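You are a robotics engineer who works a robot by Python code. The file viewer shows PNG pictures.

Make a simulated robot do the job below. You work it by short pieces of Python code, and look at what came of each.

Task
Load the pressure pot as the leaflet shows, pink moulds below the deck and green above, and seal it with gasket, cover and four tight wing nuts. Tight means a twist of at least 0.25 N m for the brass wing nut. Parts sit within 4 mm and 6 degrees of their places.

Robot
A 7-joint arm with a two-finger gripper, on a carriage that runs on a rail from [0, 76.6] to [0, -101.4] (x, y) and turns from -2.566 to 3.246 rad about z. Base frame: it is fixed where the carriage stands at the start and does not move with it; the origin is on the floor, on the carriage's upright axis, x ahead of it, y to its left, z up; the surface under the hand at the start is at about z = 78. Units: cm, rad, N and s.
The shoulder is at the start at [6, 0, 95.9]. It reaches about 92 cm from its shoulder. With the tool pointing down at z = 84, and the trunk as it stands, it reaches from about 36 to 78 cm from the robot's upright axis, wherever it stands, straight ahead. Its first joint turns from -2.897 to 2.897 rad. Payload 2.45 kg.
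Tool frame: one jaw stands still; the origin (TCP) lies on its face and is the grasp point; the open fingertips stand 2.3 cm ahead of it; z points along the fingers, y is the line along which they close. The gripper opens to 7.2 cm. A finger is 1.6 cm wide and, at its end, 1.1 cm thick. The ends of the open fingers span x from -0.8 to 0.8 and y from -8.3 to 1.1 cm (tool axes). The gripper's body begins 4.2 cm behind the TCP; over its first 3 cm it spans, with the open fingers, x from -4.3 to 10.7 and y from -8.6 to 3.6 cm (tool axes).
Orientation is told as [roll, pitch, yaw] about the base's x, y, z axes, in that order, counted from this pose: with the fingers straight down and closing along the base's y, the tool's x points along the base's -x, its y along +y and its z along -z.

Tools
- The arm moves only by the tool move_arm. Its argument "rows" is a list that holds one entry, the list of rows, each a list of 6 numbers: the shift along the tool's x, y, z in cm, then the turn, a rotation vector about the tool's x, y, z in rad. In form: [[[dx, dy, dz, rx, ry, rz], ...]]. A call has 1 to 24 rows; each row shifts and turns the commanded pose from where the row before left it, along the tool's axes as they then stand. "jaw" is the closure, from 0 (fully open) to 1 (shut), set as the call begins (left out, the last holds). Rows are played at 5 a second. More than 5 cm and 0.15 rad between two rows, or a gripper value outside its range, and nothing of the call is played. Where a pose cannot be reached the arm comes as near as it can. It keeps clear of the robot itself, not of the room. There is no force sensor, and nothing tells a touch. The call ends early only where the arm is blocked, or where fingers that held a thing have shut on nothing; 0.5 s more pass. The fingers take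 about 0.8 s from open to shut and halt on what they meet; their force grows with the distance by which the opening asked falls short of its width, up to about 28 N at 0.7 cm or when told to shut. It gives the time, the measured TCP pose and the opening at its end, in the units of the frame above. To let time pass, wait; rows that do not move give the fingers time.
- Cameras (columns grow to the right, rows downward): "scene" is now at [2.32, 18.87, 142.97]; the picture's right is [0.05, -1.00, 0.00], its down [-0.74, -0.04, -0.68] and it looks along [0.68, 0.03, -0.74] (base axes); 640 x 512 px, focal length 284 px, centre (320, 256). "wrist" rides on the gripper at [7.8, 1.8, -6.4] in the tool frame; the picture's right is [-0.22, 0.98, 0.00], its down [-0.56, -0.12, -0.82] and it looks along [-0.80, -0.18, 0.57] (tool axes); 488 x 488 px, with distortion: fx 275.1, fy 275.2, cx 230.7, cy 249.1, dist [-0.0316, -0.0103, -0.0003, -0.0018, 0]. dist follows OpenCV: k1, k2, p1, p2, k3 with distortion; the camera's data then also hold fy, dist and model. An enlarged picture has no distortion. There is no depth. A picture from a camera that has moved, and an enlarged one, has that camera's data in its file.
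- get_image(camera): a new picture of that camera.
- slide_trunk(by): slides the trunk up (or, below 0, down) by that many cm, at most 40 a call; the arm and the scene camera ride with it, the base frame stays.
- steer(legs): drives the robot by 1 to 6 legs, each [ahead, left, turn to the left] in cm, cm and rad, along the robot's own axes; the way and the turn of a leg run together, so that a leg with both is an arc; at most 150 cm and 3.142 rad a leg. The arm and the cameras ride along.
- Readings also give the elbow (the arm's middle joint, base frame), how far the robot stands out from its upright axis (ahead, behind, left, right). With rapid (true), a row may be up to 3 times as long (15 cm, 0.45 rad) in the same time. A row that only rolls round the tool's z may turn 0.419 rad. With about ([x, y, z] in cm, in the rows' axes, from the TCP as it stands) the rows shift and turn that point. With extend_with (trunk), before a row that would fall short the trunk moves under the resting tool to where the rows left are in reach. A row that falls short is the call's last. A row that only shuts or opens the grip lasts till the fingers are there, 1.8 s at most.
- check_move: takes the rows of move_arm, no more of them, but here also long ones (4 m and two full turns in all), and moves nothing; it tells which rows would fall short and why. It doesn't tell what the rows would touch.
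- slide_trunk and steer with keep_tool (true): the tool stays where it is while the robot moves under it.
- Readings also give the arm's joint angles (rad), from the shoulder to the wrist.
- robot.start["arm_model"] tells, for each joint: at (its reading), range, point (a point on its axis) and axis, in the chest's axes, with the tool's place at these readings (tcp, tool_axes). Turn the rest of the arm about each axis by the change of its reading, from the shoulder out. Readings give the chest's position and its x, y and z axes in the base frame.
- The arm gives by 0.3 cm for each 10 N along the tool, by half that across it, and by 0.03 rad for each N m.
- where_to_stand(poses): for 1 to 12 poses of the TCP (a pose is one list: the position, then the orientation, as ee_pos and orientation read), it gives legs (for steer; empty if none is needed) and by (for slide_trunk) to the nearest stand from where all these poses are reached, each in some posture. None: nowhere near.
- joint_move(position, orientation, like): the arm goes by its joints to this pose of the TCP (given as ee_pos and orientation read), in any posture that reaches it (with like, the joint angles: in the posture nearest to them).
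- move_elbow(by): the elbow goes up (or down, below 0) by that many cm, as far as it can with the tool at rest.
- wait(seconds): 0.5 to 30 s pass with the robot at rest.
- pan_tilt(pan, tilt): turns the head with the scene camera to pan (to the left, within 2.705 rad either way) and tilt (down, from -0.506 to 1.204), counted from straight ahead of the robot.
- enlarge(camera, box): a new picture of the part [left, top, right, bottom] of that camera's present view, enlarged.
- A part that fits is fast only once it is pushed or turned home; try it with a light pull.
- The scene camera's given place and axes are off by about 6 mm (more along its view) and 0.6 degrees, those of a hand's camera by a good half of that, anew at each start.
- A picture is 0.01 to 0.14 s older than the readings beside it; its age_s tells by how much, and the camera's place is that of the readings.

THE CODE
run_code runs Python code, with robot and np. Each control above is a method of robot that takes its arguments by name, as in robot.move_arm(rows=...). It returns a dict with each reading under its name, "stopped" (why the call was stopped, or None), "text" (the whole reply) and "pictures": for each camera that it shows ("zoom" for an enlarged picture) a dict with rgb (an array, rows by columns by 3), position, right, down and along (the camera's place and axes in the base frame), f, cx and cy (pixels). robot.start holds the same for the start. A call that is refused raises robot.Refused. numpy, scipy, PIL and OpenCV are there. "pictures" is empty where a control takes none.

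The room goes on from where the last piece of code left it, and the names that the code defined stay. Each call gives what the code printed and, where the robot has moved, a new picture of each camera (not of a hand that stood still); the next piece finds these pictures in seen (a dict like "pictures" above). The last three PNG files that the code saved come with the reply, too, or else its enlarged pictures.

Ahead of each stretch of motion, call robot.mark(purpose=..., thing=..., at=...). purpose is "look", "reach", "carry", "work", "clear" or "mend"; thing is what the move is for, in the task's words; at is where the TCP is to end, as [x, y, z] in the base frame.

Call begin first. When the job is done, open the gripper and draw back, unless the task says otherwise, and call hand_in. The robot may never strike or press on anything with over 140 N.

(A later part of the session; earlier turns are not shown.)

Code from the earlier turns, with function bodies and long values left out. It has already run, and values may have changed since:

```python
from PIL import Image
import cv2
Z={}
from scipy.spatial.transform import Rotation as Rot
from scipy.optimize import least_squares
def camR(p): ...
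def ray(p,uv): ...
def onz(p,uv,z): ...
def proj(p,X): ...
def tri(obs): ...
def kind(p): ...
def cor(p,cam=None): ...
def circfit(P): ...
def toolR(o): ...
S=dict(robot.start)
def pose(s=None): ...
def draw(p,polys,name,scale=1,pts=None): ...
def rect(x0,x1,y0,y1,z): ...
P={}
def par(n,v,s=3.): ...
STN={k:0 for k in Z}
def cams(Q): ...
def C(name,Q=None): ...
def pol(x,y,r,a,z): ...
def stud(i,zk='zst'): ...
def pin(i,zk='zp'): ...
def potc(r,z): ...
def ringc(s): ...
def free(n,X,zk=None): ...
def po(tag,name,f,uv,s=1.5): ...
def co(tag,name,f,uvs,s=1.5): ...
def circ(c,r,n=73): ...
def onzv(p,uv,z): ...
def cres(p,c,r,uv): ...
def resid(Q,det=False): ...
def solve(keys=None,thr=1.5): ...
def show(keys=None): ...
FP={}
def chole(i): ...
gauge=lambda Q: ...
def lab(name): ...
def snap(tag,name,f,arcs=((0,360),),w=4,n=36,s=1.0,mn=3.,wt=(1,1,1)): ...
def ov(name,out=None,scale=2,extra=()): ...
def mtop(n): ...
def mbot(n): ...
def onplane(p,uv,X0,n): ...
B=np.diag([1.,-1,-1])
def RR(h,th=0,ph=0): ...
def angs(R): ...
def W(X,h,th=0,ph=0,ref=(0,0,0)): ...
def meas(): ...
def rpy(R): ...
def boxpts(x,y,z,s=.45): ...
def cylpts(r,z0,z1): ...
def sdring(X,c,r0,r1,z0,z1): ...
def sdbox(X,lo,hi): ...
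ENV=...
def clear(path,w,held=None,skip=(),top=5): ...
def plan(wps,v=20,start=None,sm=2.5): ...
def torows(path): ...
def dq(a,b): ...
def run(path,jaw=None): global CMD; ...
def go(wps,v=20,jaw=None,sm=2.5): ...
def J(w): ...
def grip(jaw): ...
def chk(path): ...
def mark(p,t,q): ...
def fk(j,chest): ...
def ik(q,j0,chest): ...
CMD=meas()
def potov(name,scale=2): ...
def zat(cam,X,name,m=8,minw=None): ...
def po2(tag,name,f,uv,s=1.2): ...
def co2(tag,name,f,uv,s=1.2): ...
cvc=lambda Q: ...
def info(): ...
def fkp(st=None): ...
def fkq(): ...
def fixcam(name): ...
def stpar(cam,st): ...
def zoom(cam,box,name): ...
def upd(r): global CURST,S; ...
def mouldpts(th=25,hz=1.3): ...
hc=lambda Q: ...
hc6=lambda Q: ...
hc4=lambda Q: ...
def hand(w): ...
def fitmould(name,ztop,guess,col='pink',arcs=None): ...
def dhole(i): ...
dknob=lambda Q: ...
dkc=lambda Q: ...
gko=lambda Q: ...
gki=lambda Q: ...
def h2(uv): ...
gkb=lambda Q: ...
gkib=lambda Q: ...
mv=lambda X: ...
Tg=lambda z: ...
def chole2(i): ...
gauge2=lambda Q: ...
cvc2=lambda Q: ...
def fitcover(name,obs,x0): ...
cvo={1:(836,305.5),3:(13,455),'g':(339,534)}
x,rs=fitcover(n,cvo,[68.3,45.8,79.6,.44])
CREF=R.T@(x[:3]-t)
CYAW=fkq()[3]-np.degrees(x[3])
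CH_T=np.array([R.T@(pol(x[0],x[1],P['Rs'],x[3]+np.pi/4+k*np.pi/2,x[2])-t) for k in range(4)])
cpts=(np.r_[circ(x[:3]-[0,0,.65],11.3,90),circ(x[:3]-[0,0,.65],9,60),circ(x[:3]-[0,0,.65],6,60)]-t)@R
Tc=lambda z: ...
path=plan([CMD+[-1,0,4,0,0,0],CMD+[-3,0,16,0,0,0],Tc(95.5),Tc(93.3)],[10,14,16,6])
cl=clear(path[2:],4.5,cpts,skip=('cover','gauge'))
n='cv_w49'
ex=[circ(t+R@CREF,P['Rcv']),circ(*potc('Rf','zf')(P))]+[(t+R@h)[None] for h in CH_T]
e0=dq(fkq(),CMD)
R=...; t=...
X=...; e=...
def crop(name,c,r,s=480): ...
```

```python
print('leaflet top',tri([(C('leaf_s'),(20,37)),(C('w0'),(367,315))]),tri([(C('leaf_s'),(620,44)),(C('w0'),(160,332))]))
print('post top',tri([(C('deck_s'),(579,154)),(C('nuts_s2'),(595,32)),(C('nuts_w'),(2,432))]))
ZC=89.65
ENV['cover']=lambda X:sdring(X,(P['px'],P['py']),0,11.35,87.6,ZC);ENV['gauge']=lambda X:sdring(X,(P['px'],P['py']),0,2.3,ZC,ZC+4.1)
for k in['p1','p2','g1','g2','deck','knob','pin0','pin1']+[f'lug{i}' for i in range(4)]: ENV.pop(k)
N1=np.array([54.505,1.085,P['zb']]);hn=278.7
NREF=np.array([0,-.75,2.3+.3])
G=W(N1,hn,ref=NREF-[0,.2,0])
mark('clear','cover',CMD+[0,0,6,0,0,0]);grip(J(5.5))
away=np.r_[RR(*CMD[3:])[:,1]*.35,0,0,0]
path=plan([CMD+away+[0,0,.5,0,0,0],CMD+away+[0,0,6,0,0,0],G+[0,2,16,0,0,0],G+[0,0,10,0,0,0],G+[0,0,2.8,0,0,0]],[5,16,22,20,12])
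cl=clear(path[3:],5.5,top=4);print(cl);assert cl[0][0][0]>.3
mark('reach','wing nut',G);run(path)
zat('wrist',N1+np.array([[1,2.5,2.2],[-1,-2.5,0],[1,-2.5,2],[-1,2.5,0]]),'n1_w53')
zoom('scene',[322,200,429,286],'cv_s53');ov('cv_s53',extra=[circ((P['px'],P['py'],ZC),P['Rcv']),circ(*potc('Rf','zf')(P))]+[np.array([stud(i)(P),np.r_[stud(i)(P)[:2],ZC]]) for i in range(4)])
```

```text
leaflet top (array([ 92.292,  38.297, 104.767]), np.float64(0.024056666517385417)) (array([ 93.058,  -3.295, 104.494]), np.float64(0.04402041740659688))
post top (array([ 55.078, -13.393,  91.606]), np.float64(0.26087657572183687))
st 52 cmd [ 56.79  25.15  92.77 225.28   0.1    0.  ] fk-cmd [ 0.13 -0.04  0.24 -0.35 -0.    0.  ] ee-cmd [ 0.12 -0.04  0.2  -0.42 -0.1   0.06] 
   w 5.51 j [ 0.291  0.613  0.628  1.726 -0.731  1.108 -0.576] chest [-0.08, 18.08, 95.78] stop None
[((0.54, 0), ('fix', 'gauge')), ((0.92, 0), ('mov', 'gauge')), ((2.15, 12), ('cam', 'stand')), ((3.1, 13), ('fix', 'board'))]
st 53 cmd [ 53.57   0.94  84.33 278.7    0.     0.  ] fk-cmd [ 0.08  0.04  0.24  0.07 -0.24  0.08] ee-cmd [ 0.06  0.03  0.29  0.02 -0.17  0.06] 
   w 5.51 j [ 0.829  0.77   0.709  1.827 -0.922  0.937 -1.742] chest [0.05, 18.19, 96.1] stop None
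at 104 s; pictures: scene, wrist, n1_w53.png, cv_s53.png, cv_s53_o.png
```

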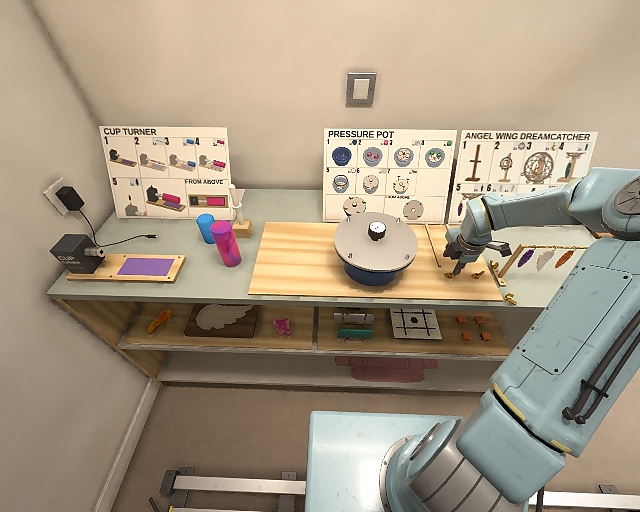

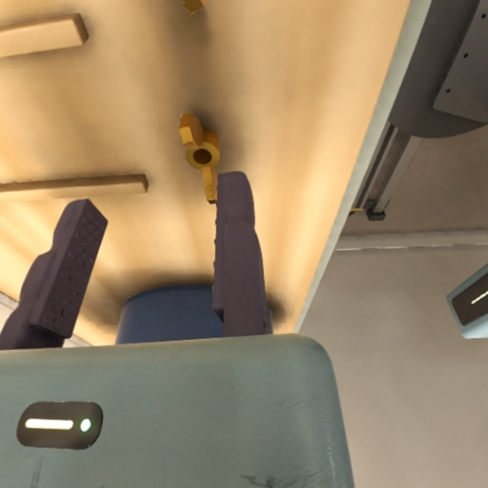

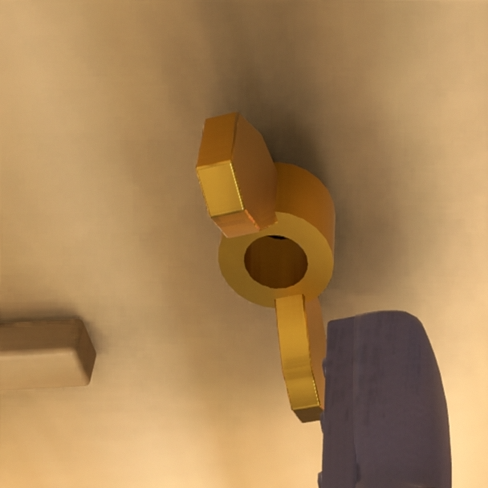

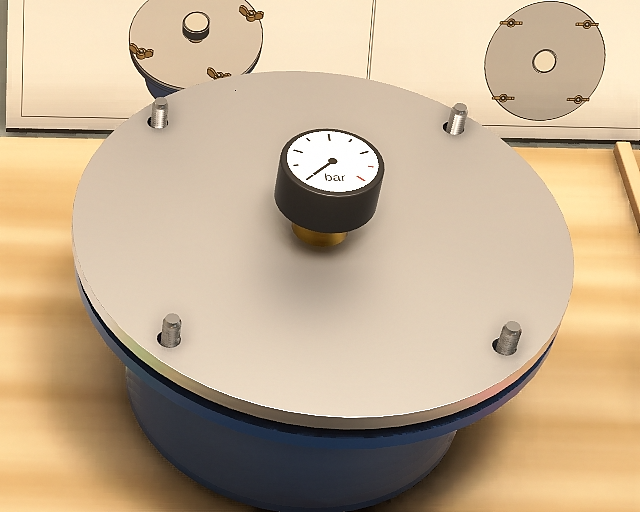

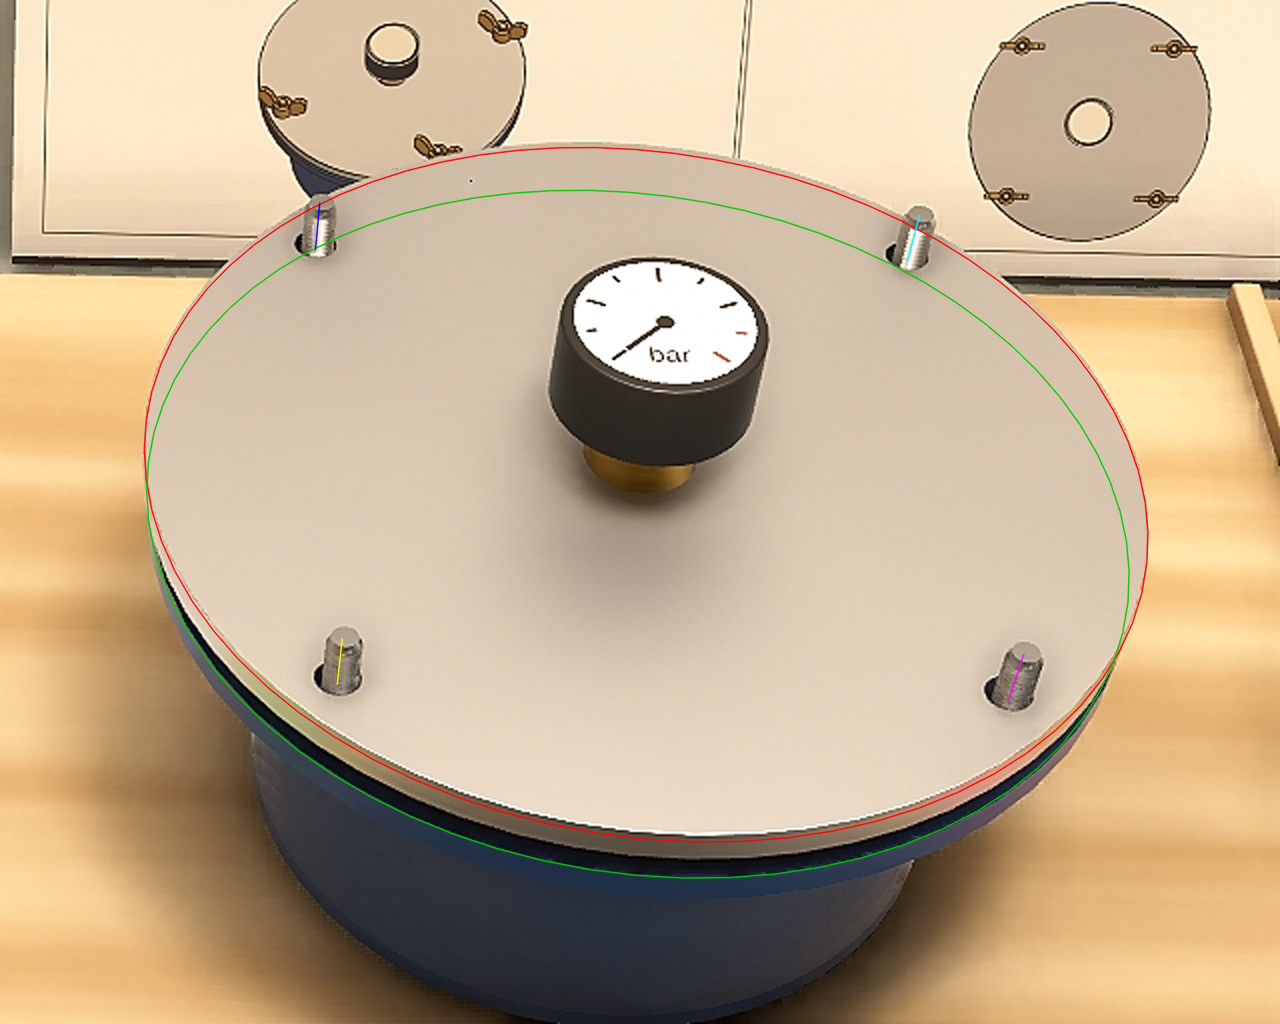

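```python
ENV['leaflet']=lambda X:np.maximum((77.5+(X[:,2]-78)*.55-X[:,0])*.87,X[:,1]-38.5)
# obs: (vertex index, wing sign(+1: toward -y), side(+1 toward +x), uv)
O1={'n1_w53':[(0,1,1,(206,119)),(0,1,-1,(238,113)),(1,1,1,(197,167)),(1,1,-1,(230,161)),(2,1,1,(211,218)),(2,1,-1,(243,210)),(3,1,1,(225,237)),(3,1,-1,(257,231)),(4,-1,1,(275,298)),(4,-1,-1,(303,294)),(3,-1,1,(284,375)),(3,-1,-1,(312,371)),(2,-1,1,(292,409)),(2,-1,-1,(320,406)),(1,-1,1,(301,422))],
'nut1_w35':[(0,1,1,(181,85)),(0,1,-1,(227,70)),(1,1,1,(196,150)),(1,1,-1,(245,138)),(2,1,1,(208,210)),(2,1,-1,(256,197)),(3,1,1,(215,234)),(3,1,-1,(262,223)),(3,-1,1,(260,408)),(3,-1,-1,(298,400)),(2,-1,1,(269,452)),(2,-1,-1,(308,443)),(1,-1,1,(273,468)),(1,-1,-1,(312,460)),(4,-1,1,(236,307)),(4,-1,-1,(277,297))],
'p1_w8c':[(1,1,-1,(421,327)),(1,1,1,(441,324)),(2,1,-1,(417,316)),(2,1,1,(437,313)),(1,-1,1,(387,171)),(2,-1,1,(392,196)),(0,-1,1,(385,147)),(4,1,-1,(402,249)),(4,1,1,(419,246))]}
HT={'n1_w53':(276,261),'nut1_w35':(246,257),'p1_w8c':(403,226)}
def F(x):
    V=x[:10].reshape(5,2);Th,hh,yw=x[10:13];r=[]
    for j,(n,ob) in enumerate(O1.items()):
        p=C(n);o=N1+x[13+3*j:16+3*j];Rz=Rot.from_euler('z',yw).as_matrix()
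        for k,s,sd,u in ob: r+=list(proj(p,o+Rz@[s*V[k,0],sd*Th/2,V[k,1]])[0]-u)
        r+=list(proj(p,o+[0,0,hh])[0]-HT[n]);r+=list(x[13+3*j:16+3*j]/.04)
    r+=[(V[4,1]-hh)/.01]
    p=C('n1_w53');r+=list(cres(p,N1+x[13:16],.77,np.array([(280,163.),(305,170),(325,187)])));p=C('nut1_w35');r+=list(cres(p,N1+x[16:19],.77,np.array([(255,125.),(285,137),(165,170)])))
    return r
r=least_squares(F,np.r_[2.1,1,2.2,1.8,1.8,2.2,1.3,2,.6,1.1,.34,1.1,np.radians(278.7),np.zeros(9)],loss='soft_l1');print(r.x,np.degrees(r.x[12]),np.abs(r.fun).max())
NV=r.x[:10].reshape(5,2);NT,NH=r.x[10:12];N1f=N1+r.x[13:16];hn=np.degrees(r.x[12])
```

```text
[ 2.061  1.07   2.067  2.065  1.586  2.262  1.146  2.042  0.602  1.069  0.4    1.068  4.869  0.013 -0.003  0.011 -0.006 -0.016  0.001 -0.009  0.004
 -0.021] 278.98244063703646 2.489659274159635
at 104 s; pictures: none, as the robot has not moved
```

```python
WP=np.array([[.6,.15],[1.4,.4],*NV])
def nutpolys(o,Rn):
    L=[circ((0,0,0),.77,37),circ((0,0,NH),.77,37),circ((0,0,NH),.425,25)]
    for s in(1,-1):
        for sd in(1,-1): L.append(np.c_[s*WP[:,0],np.full(len(WP),sd*NT/2),WP[:,1]])
    return [l@Rn.T+o for l in L]
def Rz(h): return Rot.from_euler('z',h,degrees=True).as_matrix()
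e=dq(fkq(),CMD)
G=W(N1f,hn,ref=NREF-[0,.22,0])-np.r_[e[:2],.15,0,0,0]
go([G+[0,0,1.6,0,0,0],G],[5,4],jaw=J(2.8),sm=2);assert dq(fkq(),CMD)[2]<.4
grip(1);assert 1.3<S['width']<1.6
t,R=fkp();X=t+R@NREF;X[2]=P['zb'];print(X,R.T@(X-t))
n='n1_w55';zoom('wrist',[130,110,290,270],n);draw(C(n),nutpolys(X,Rz(fkq()[3])),n+'_o',2)
```

```text
st 54 cmd [ 53.48   0.89  81.4  278.98   0.     0.  ] fk-cmd [ 0.03 -0.03  0.2  -0.28 -0.22 -0.06] ee-cmd [ 0.03  0.09  0.26 -0.26 -0.17  0.06] 
   w 2.79 j [ 0.806  0.815  0.668  1.841 -0.948  0.871 -1.689] chest [0.04, 18.19, 96.1] stop None
st 55 cmd [ 53.48   0.89  81.4  278.98   0.     0.  ] fk-cmd [ 0.07 -0.04  0.2  -0.24 -0.17  0.04] ee-cmd [ 0.04  0.09  0.22 -0.26 -0.17  0.06] 
   w 1.45 j [ 0.806  0.815  0.668  1.841 -0.949  0.869 -1.688] chest [0.04, 18.19, 96.1] stop None
[54.283  0.968 78.935] [ 0.    -0.75   2.658]
at 106 s; pictures: scene, wrist, n1_w55.png, n1_w55_o.png
```

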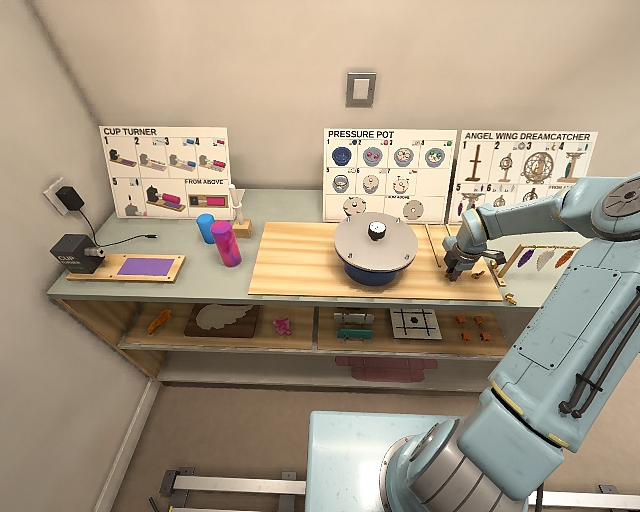

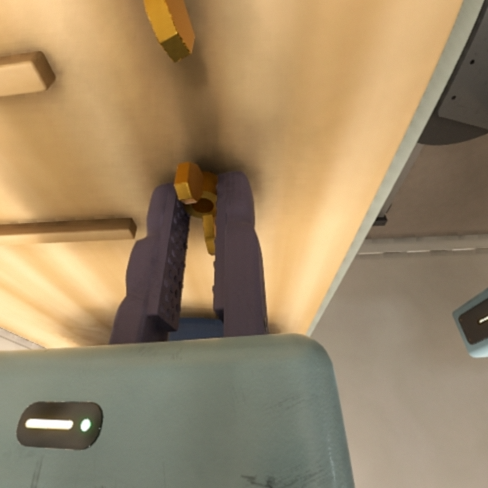

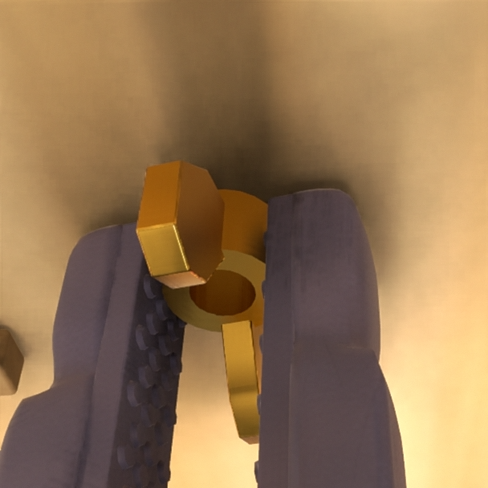

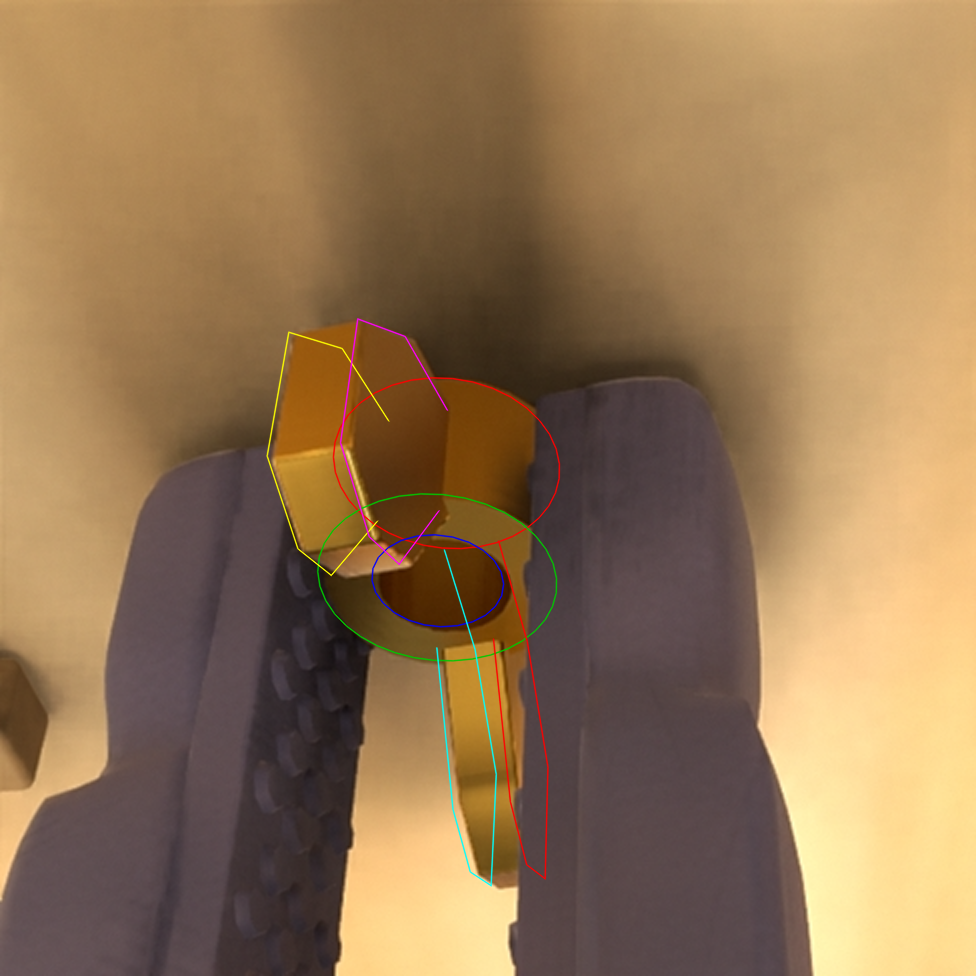

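```python
HN=np.array([-.02,-.705,2.66]);ENV.pop('nut1')
npts=np.concatenate(nutpolys(HN,B))
ST=[stud(i)(P) for i in range(4)];print(ST)
Tn=lambda i,dz,h:W(ST[i]+[0,0,dz],h,ref=HN)
path=plan([CMD+[0,0,9,10,0,0],W((53,5,94),310,ref=HN),Tn(2,3.5,345),Tn(2,1.1,350)],[18,20,18,8])
cl=clear(path[2:],1.5,npts,top=4);print(cl);chk(path);assert cl[0][0][0]>.6
mark('carry','wing nut',Tn(2,-1,350));run(path)
def studview(i,name):
    zoom('wrist',[140,90,280,230],name);t,R=fkp();X=t+R@HN;print('nut',X,'stud',ST[i])
    draw(C(name),[circ(ST[i],.3),circ(np.r_[ST[i][:2],ZC+.1],.4)]+nutpolys(X,R@B),name+'_o',2)
studview(2,'n1_w56')
```

```text
[array([65.672, 30.783, 91.116]), array([51.28 , 30.779, 91.116]), array([51.283, 16.387, 91.116]), array([65.675, 16.391, 91.116])]
[((1.16, 12), ('held', 'stud2')), ((1.49, 12), ('fix', 'stud2')), ((1.51, 12), ('mov', 'stud2')), ((2.16, 0), ('cam', 'stand'))]
14 rows; every row is in reach
st 56 cmd [ 51.18  15.69  94.88 350.     0.     0.  ] fk-cmd [-0.   -0.07  0.21 -0.33  0.07 -0.04] ee-cmd [-0.05  0.05  0.24 -0.4   0.11 -0.06] 
   w 1.45 j [ 0.824  0.616  1.089  1.927 -0.976  1.18  -2.719] chest [0.04, 18.19, 96.08] stop None
nut [51.288 16.318 92.428] stud [51.283 16.387 91.116]
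at 109 s; pictures: scene, wrist, n1_w56.png, n1_w56_o.png
```

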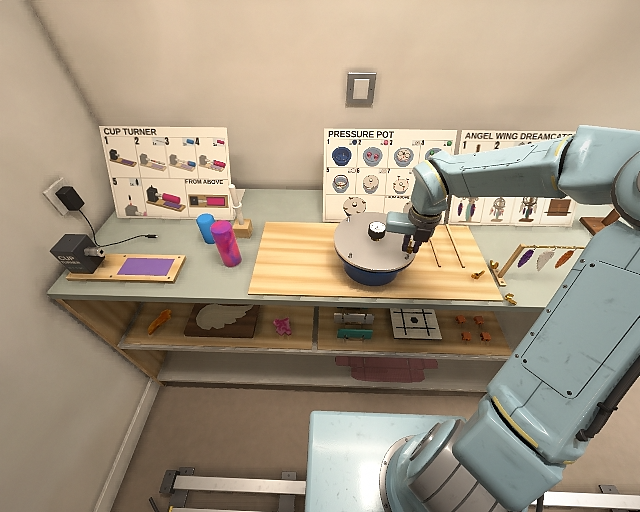

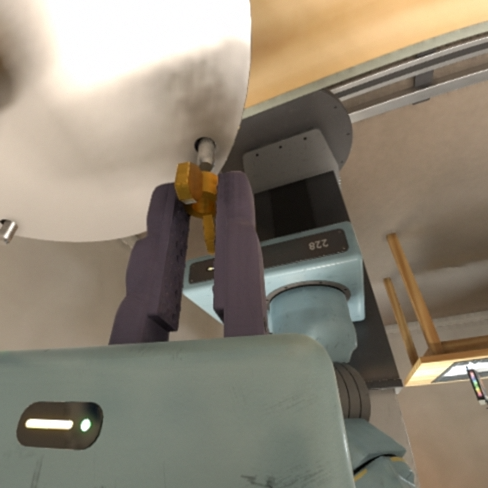

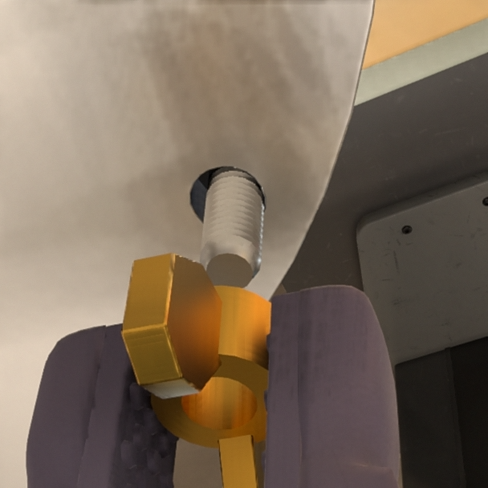

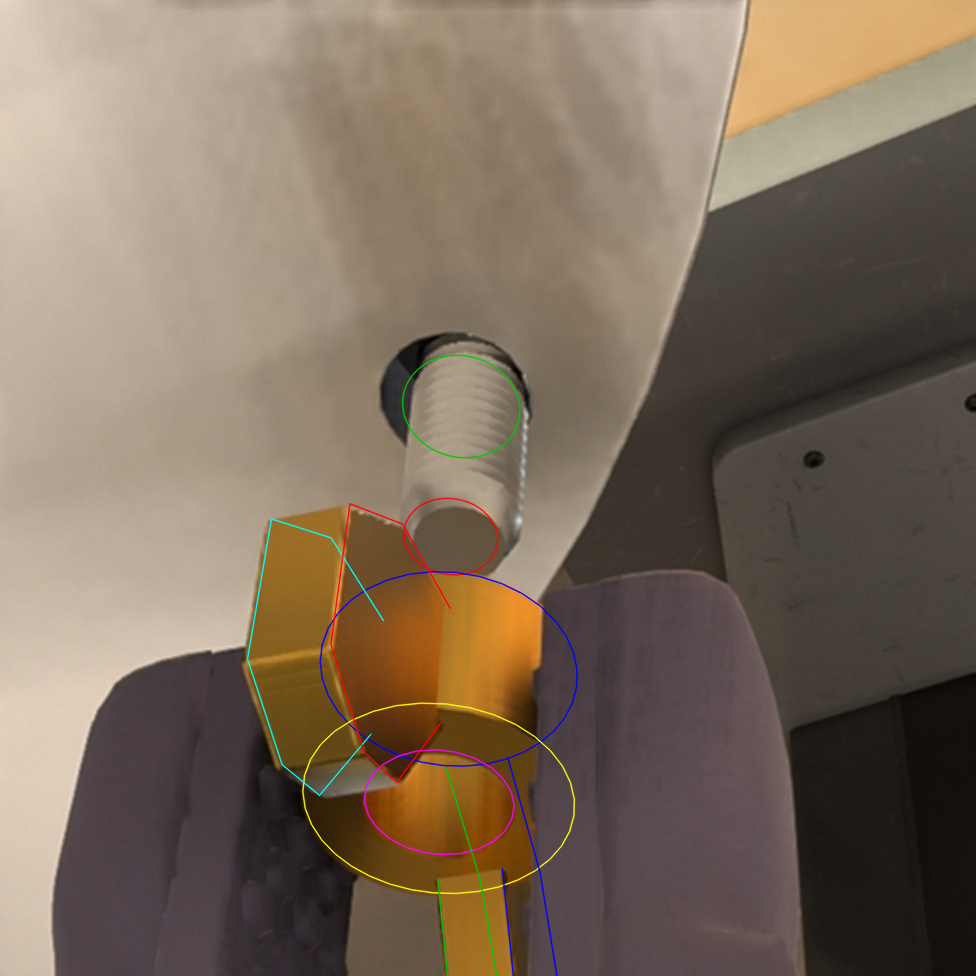

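```python
s=onz(C('n1_w56'),h2((458,542)),P['zst']);t,R=fkp();X=t+R@HN;d=s-X;print(s,d)
e0=dq(fkq(),CMD)
go([CMD+[d[0],d[1],-.7,0,0,0],CMD+[d[0],d[1],d[2]-.4,0,0,0]],[2.5,2],sm=2)
studview(2,'n1_w57')
zat('scene',[ST[2]+[0,0,1]],'n1_s57',minw=50)
```

```text
[51.228 16.361 91.116] [-0.06   0.044 -1.311]
st 57 cmd [ 51.12  15.73  93.17 350.     0.     0.  ] fk-cmd [ 0.03 -0.1   0.17 -0.33  0.16  0.03] ee-cmd [ 0.01 -0.    0.16 -0.4   0.23 -0.06] 
   w 1.45 j [ 0.808  0.639  1.065  1.951 -0.995  1.133 -2.676] chest [0.03, 18.19, 96.08] stop None
nut [51.262 16.329 90.677] stud [51.283 16.387 91.116]
at 111 s; pictures: scene, wrist, n1_w57.png, n1_w57_o.png, n1_s57.png
```

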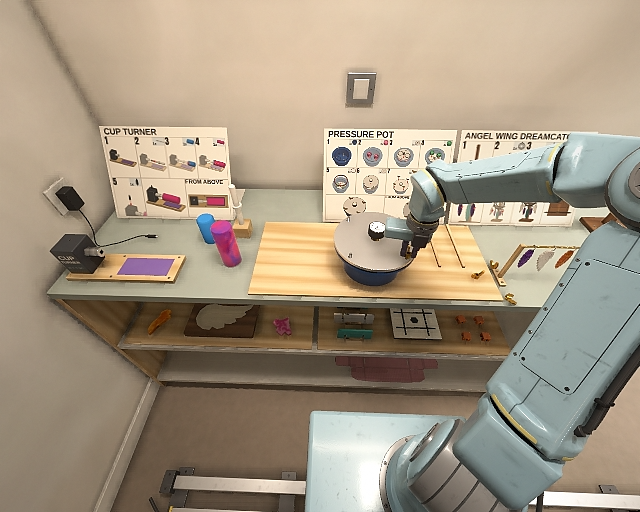

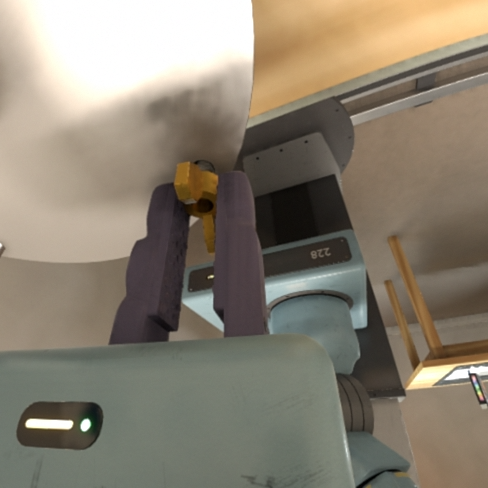

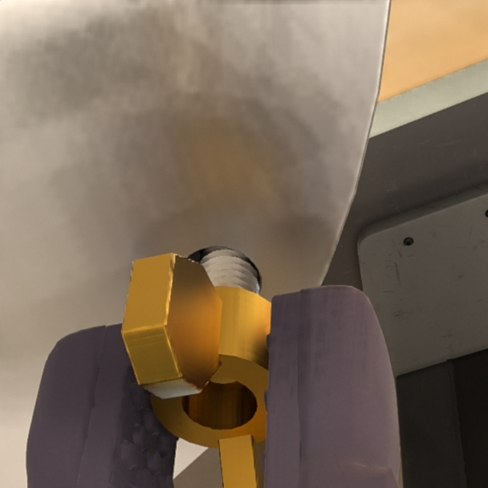

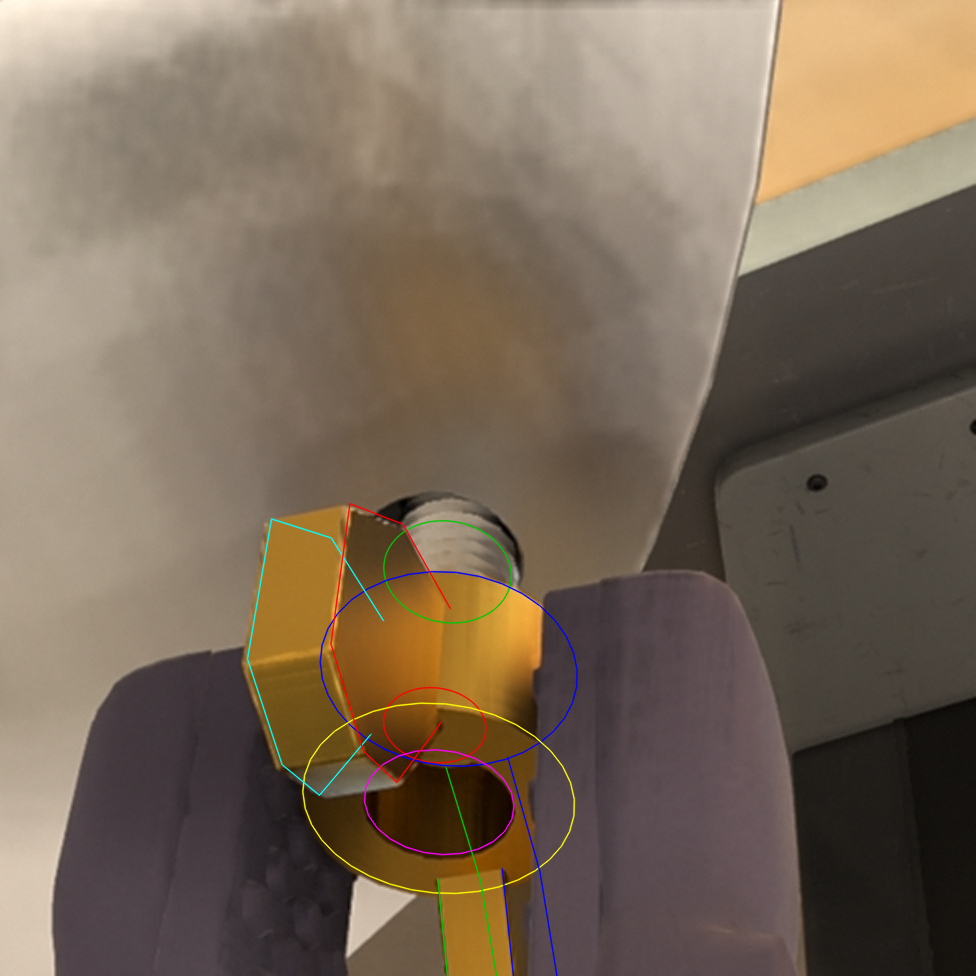

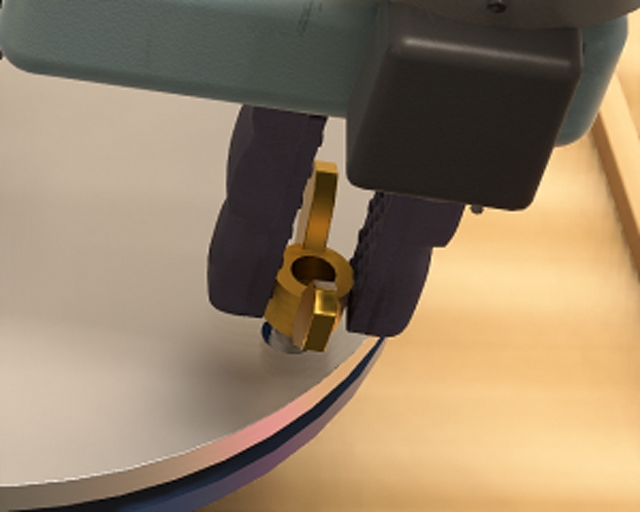

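```python
mark('work','wing nut',Tn(2,-1.3,350))
go([CMD+[0,0,-.6,0,0,0]],2,sm=1)
studview(2,'n1_w58')
```

```text
st 58 cmd [ 51.12  15.73  92.57 350.     0.     0.  ] fk-cmd [ 0.08 -0.05  0.37 -0.23  0.07  0.03] ee-cmd [ 0.05 -0.05  0.34 -0.4   0.11 -0.06] 
   w 1.45 j [ 0.801  0.646  1.058  1.953 -1.     1.126 -2.669] chest [0.02, 18.18, 96.1] stop None
nut [51.313 16.386 90.271] stud [51.283 16.387 91.116]
at 111 s; pictures: scene, wrist, n1_w58.png, n1_w58_o.png
```

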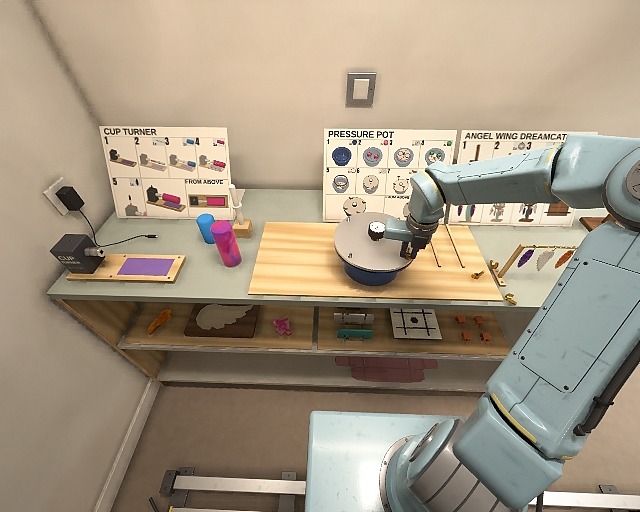

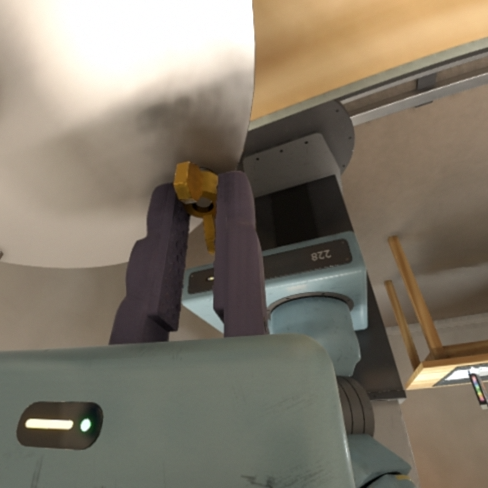

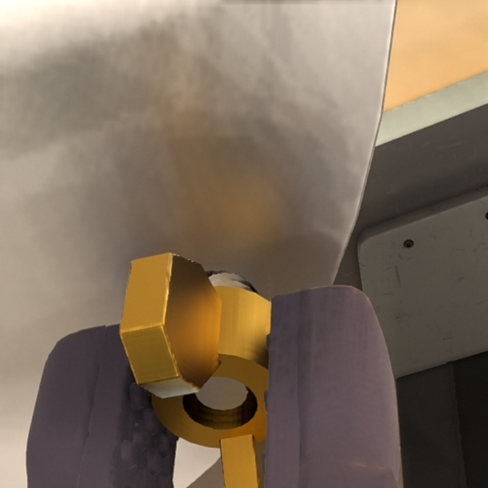

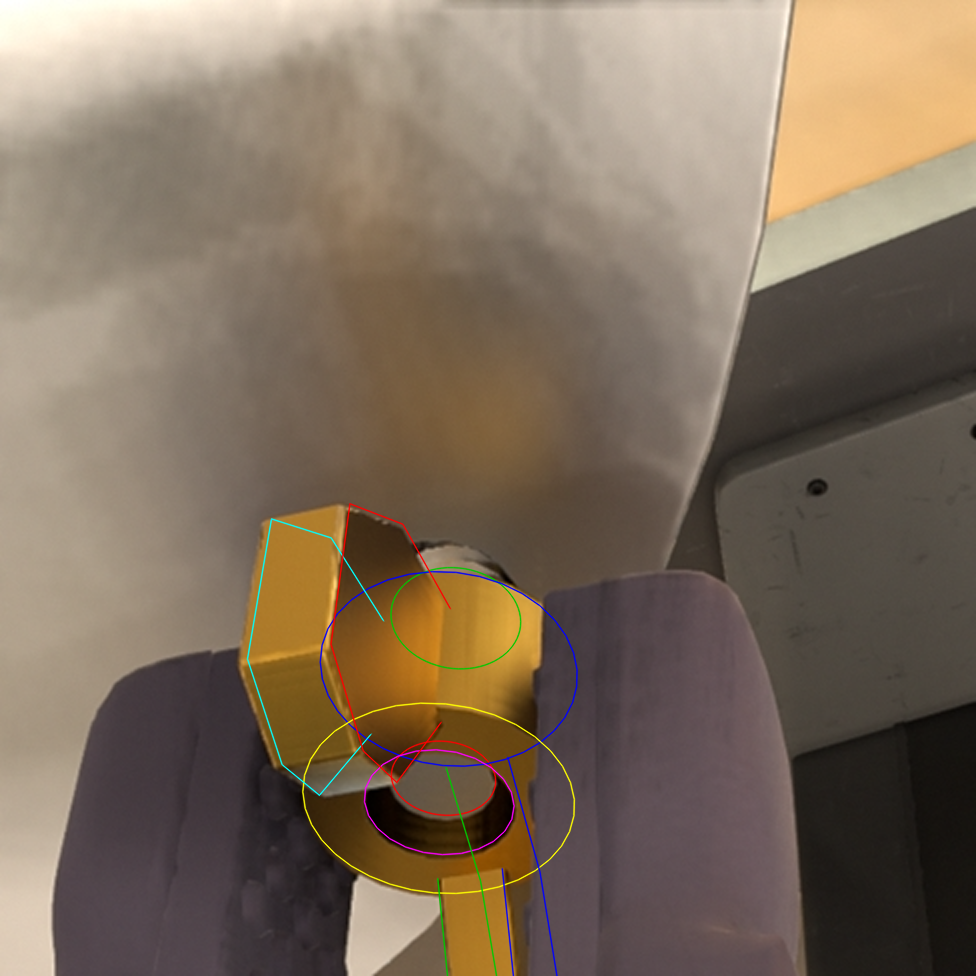

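```python
def spin(deg,about,dz=0,jaw=None,step=.41,ease=True):
    global CMD
    a=np.radians(deg);n=int(np.ceil(abs(a)/step+(1 if ease else 0)));w=np.ones(n)
    if ease and n>2: w[0]=w[-1]=.5
    w/=w.sum();rows=[[0,0,float(dz*k),0,0,float(a*k)] for k in w]
    r=robot.move_arm(rows=[rows],about=[float(about[0]),float(about[1]),0.],**({} if jaw is None else {'jaw':float(jaw)}))
    ab=np.r_[about[:2],0];X=CMD[:3]+RR(*CMD[3:])@ab-[0,0,dz];CMD=W(X,CMD[3]-deg,ref=ab);upd(r)
    if r['stopped']: print(r['text']);raise RuntimeError('stopped')
    return r
r=spin(180,HN);print([l for l in r['text'].split('\n') if 'allow' in l])
studview(2,'n1_w59')
```

```text
Traceback (most recent call last):
  File "code58", line 11, in <module>
    r=spin(180,HN);print([l for l in r['text'].split('\n') if 'allow' in l])
  File "code58", line 7, in spin
    r=robot.move_arm(rows=[rows],about=[float(about[0]),float(about[1]),0.],**({} if jaw is None else {'jaw':float(jaw)}))
Refused: row 2 steps farther than a row can; nothing moved
at 111 s; pictures: scene, wrist
```

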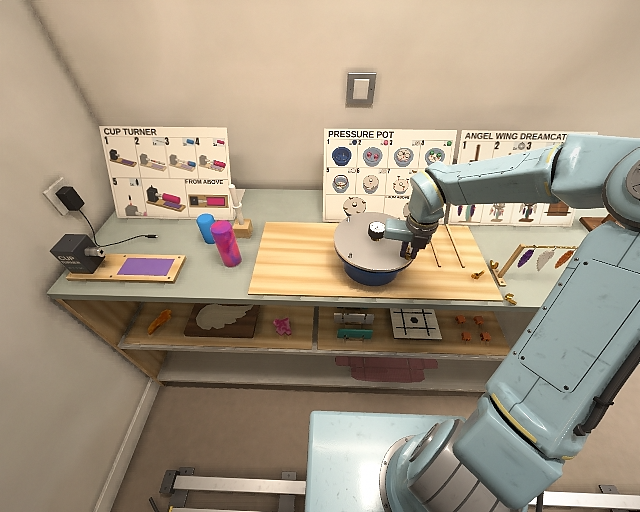

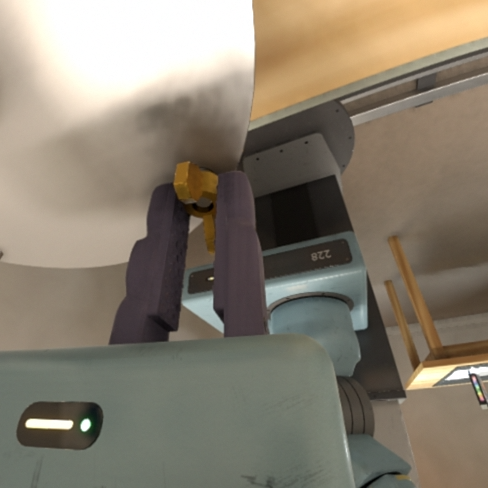

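```python
r=spin(180,HN,step=.148);print([l for l in r['text'].split('\n') if 'allow' in l])
studview(2,'n1_w59')
```

```text
st 59 cmd [ 51.33  17.13  92.57 170.     0.     0.  ] fk-cmd [ 0.06 -0.09  0.3  -0.28 -0.02  0.08] ee-cmd [ 0.07 -0.1   0.46 -0.37 -0.06  0.11] 
   w 1.45 j [ 0.318  0.442  0.384  1.948 -0.473  0.925  0.129] chest [0.05, 18.19, 96.1] stop None
["joints allow a turn about the tool's z of: [5.236, -3.665]"]
nut [51.278 16.335 90.203] stud [51.283 16.387 91.116]
at 116 s; pictures: scene, wrist, n1_w59.png, n1_w59_o.png
```

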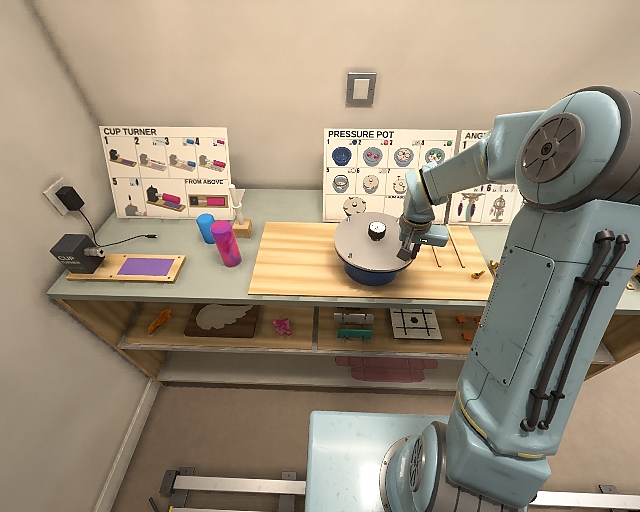

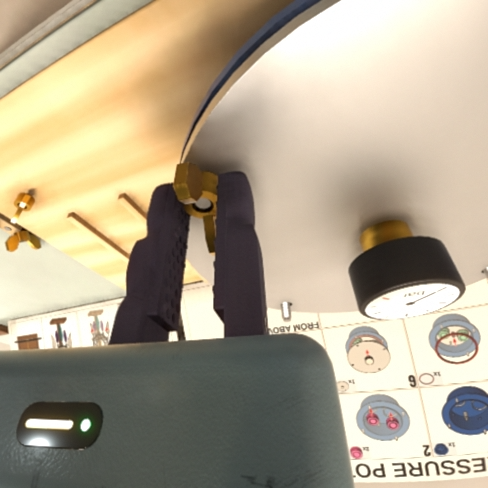

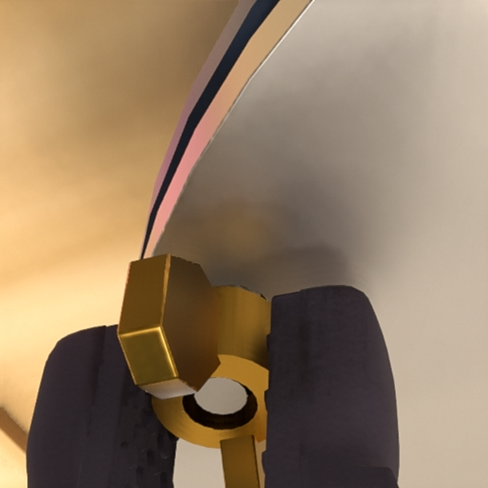

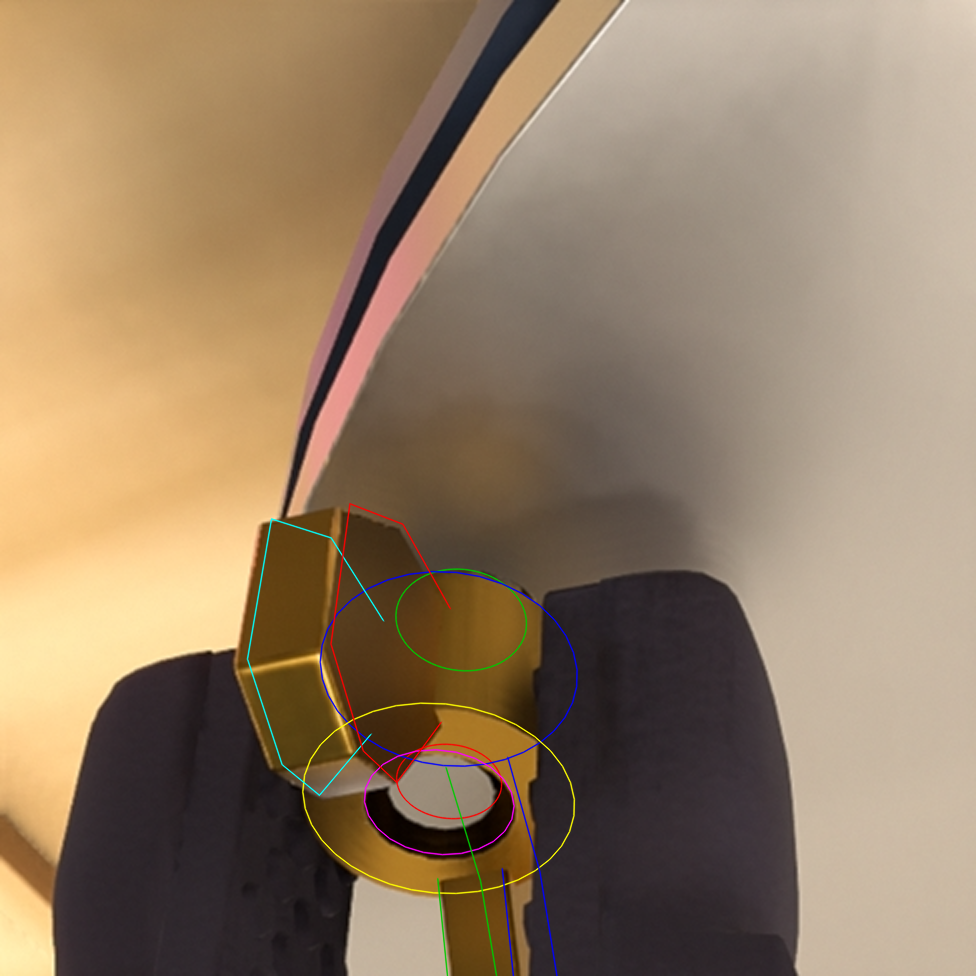

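```python
zoom('wrist',[0,180,90,270],'n23_w59')
zoom('wrist',[165,155,247,237],'t59')
r=spin(180,HN,dz=.05,step=.148);print([l for l in r['text'].split('\n') if 'allow' in l])
zoom('wrist',[165,155,247,237],'t60');t,R=fkp();print(t+R@HN)
def side(names,out='cmp'): Image.fromarray(np.concatenate([cv2.resize(Z[k]['rgb'],(int(Z[k]['rgb'].shape[1]*488/Z[k]['rgb'].shape[0]),488)) for k in names],1)).save(out+'.png')
zat('scene',[ST[2]+[0,0,0]],'n1_s60',minw=50)
side(['t59','t60'])
```

```text
st 60 cmd [ 51.12  15.73  92.52 -10.     0.     0.  ] fk-cmd [ 0.11 -0.07  0.29 -0.01 -0.14 -0.02] ee-cmd [ 0.09 -0.01  0.41 -0.06 -0.11 -0.06] 
   w 1.45 j [-0.246  0.442 -0.387  1.951 -0.016  0.925  2.803] chest [0.04, 18.17, 96.09] stop None
["joints allow a turn about the tool's z of: [2.269, -6.283]"]
[51.329 16.36  90.147]
at 121 s; pictures: scene, wrist, t60.png, n1_s60.png, cmp.png
```

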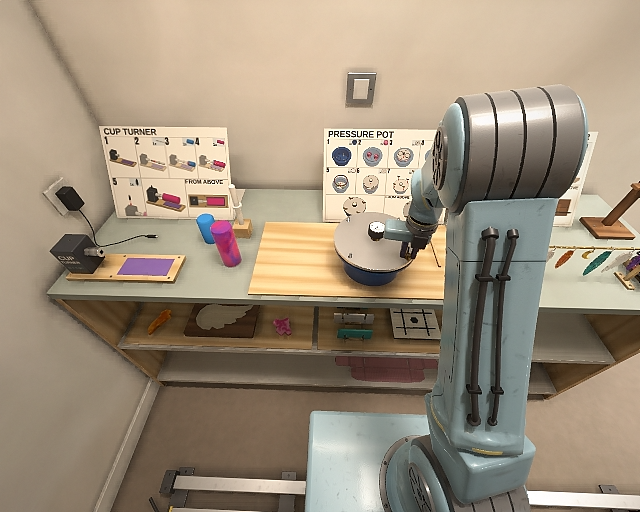

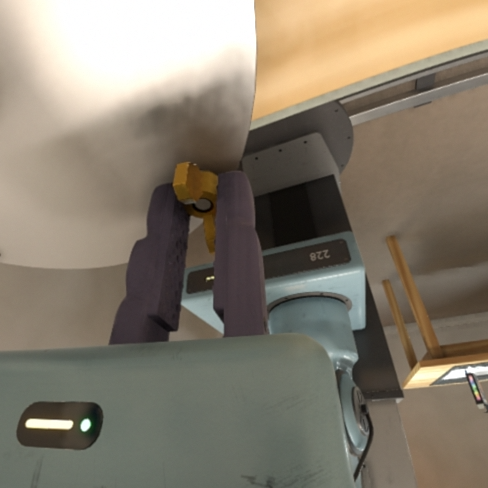

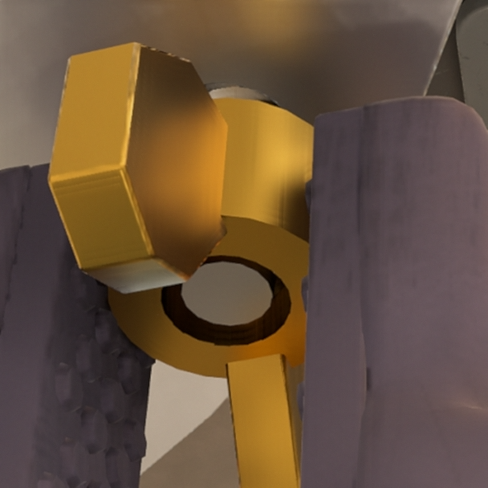

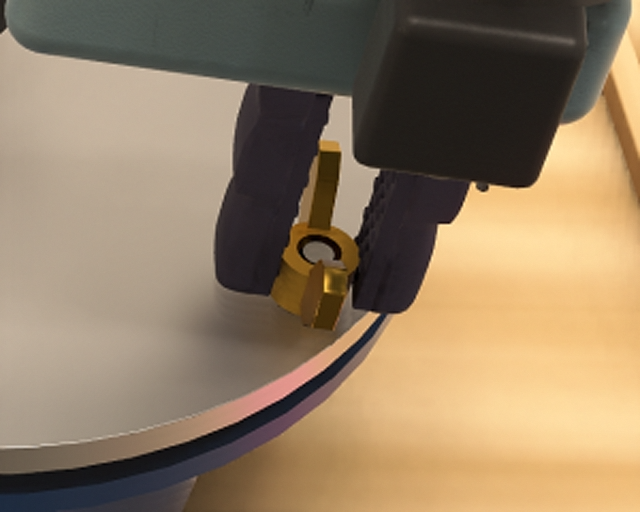

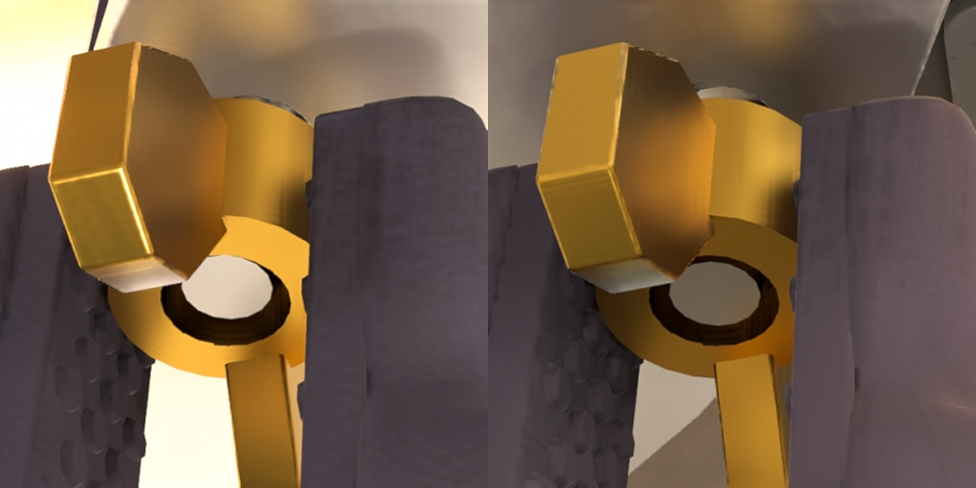

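```python
def axis_from(name,uv):
    t,R=fkp(STN[name]);zt=(t+R@HN)[2]+NH;return onz(C(name),uv,zt)
for gap in(.2,.3,.4,.5):
    out=[]
    for n,pts,ex in(('t59',[(235,95.5),(262,98),(285,107)],.0625),('t60',[(225,82),(250,86),(272,99)],0)):
        A=axis_from(n,(226,300));out.append([np.linalg.norm((onz(C(n),u,A[2]-NH-gap-ex)-A)[:2]) for u in pts])
    print(gap,np.round(out,3),np.mean(out))
for z in(89.6,89.7,89.8): print(z,circfit([onz(C('n1_w56'),h2(u),z) for u in[(380,388),(395,353),(420,338),(455,333),(500,347),(525,380),(531,405),(405,442),(388,420)]]),onz(C('n1_w56'),h2((458,542)),P['zst']))
t,R=fkp(51);print('cover top by grip',t+R@CREF,fkp(52)[0]+fkp(52)[1]@CREF)
zoom('wrist',[0,0,488,488],'w60')
```

```text
0.2 [[0.592 0.609 0.615]
 [0.754 0.736 0.677]] 0.6637210681864936
0.3 [[0.509 0.529 0.545]
 [0.673 0.654 0.599]] 0.5848775402617904
0.4 [[0.427 0.45  0.48 ]
 [0.592 0.572 0.523]] 0.5073200913117285
0.5 [[0.344 0.372 0.421]
 [0.513 0.49  0.449]] 0.4316964916818271
89.6 [51.263 16.448  0.515  0.006] [51.228 16.361 91.116]
89.7 [51.323 16.411  0.51   0.006] [51.228 16.361 91.116]
89.8 [51.382 16.375  0.506  0.006] [51.228 16.361 91.116]
cover top by grip [58.58  23.647 89.847] [58.595 23.608 89.436]
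at 121 s; pictures: w60.png
```

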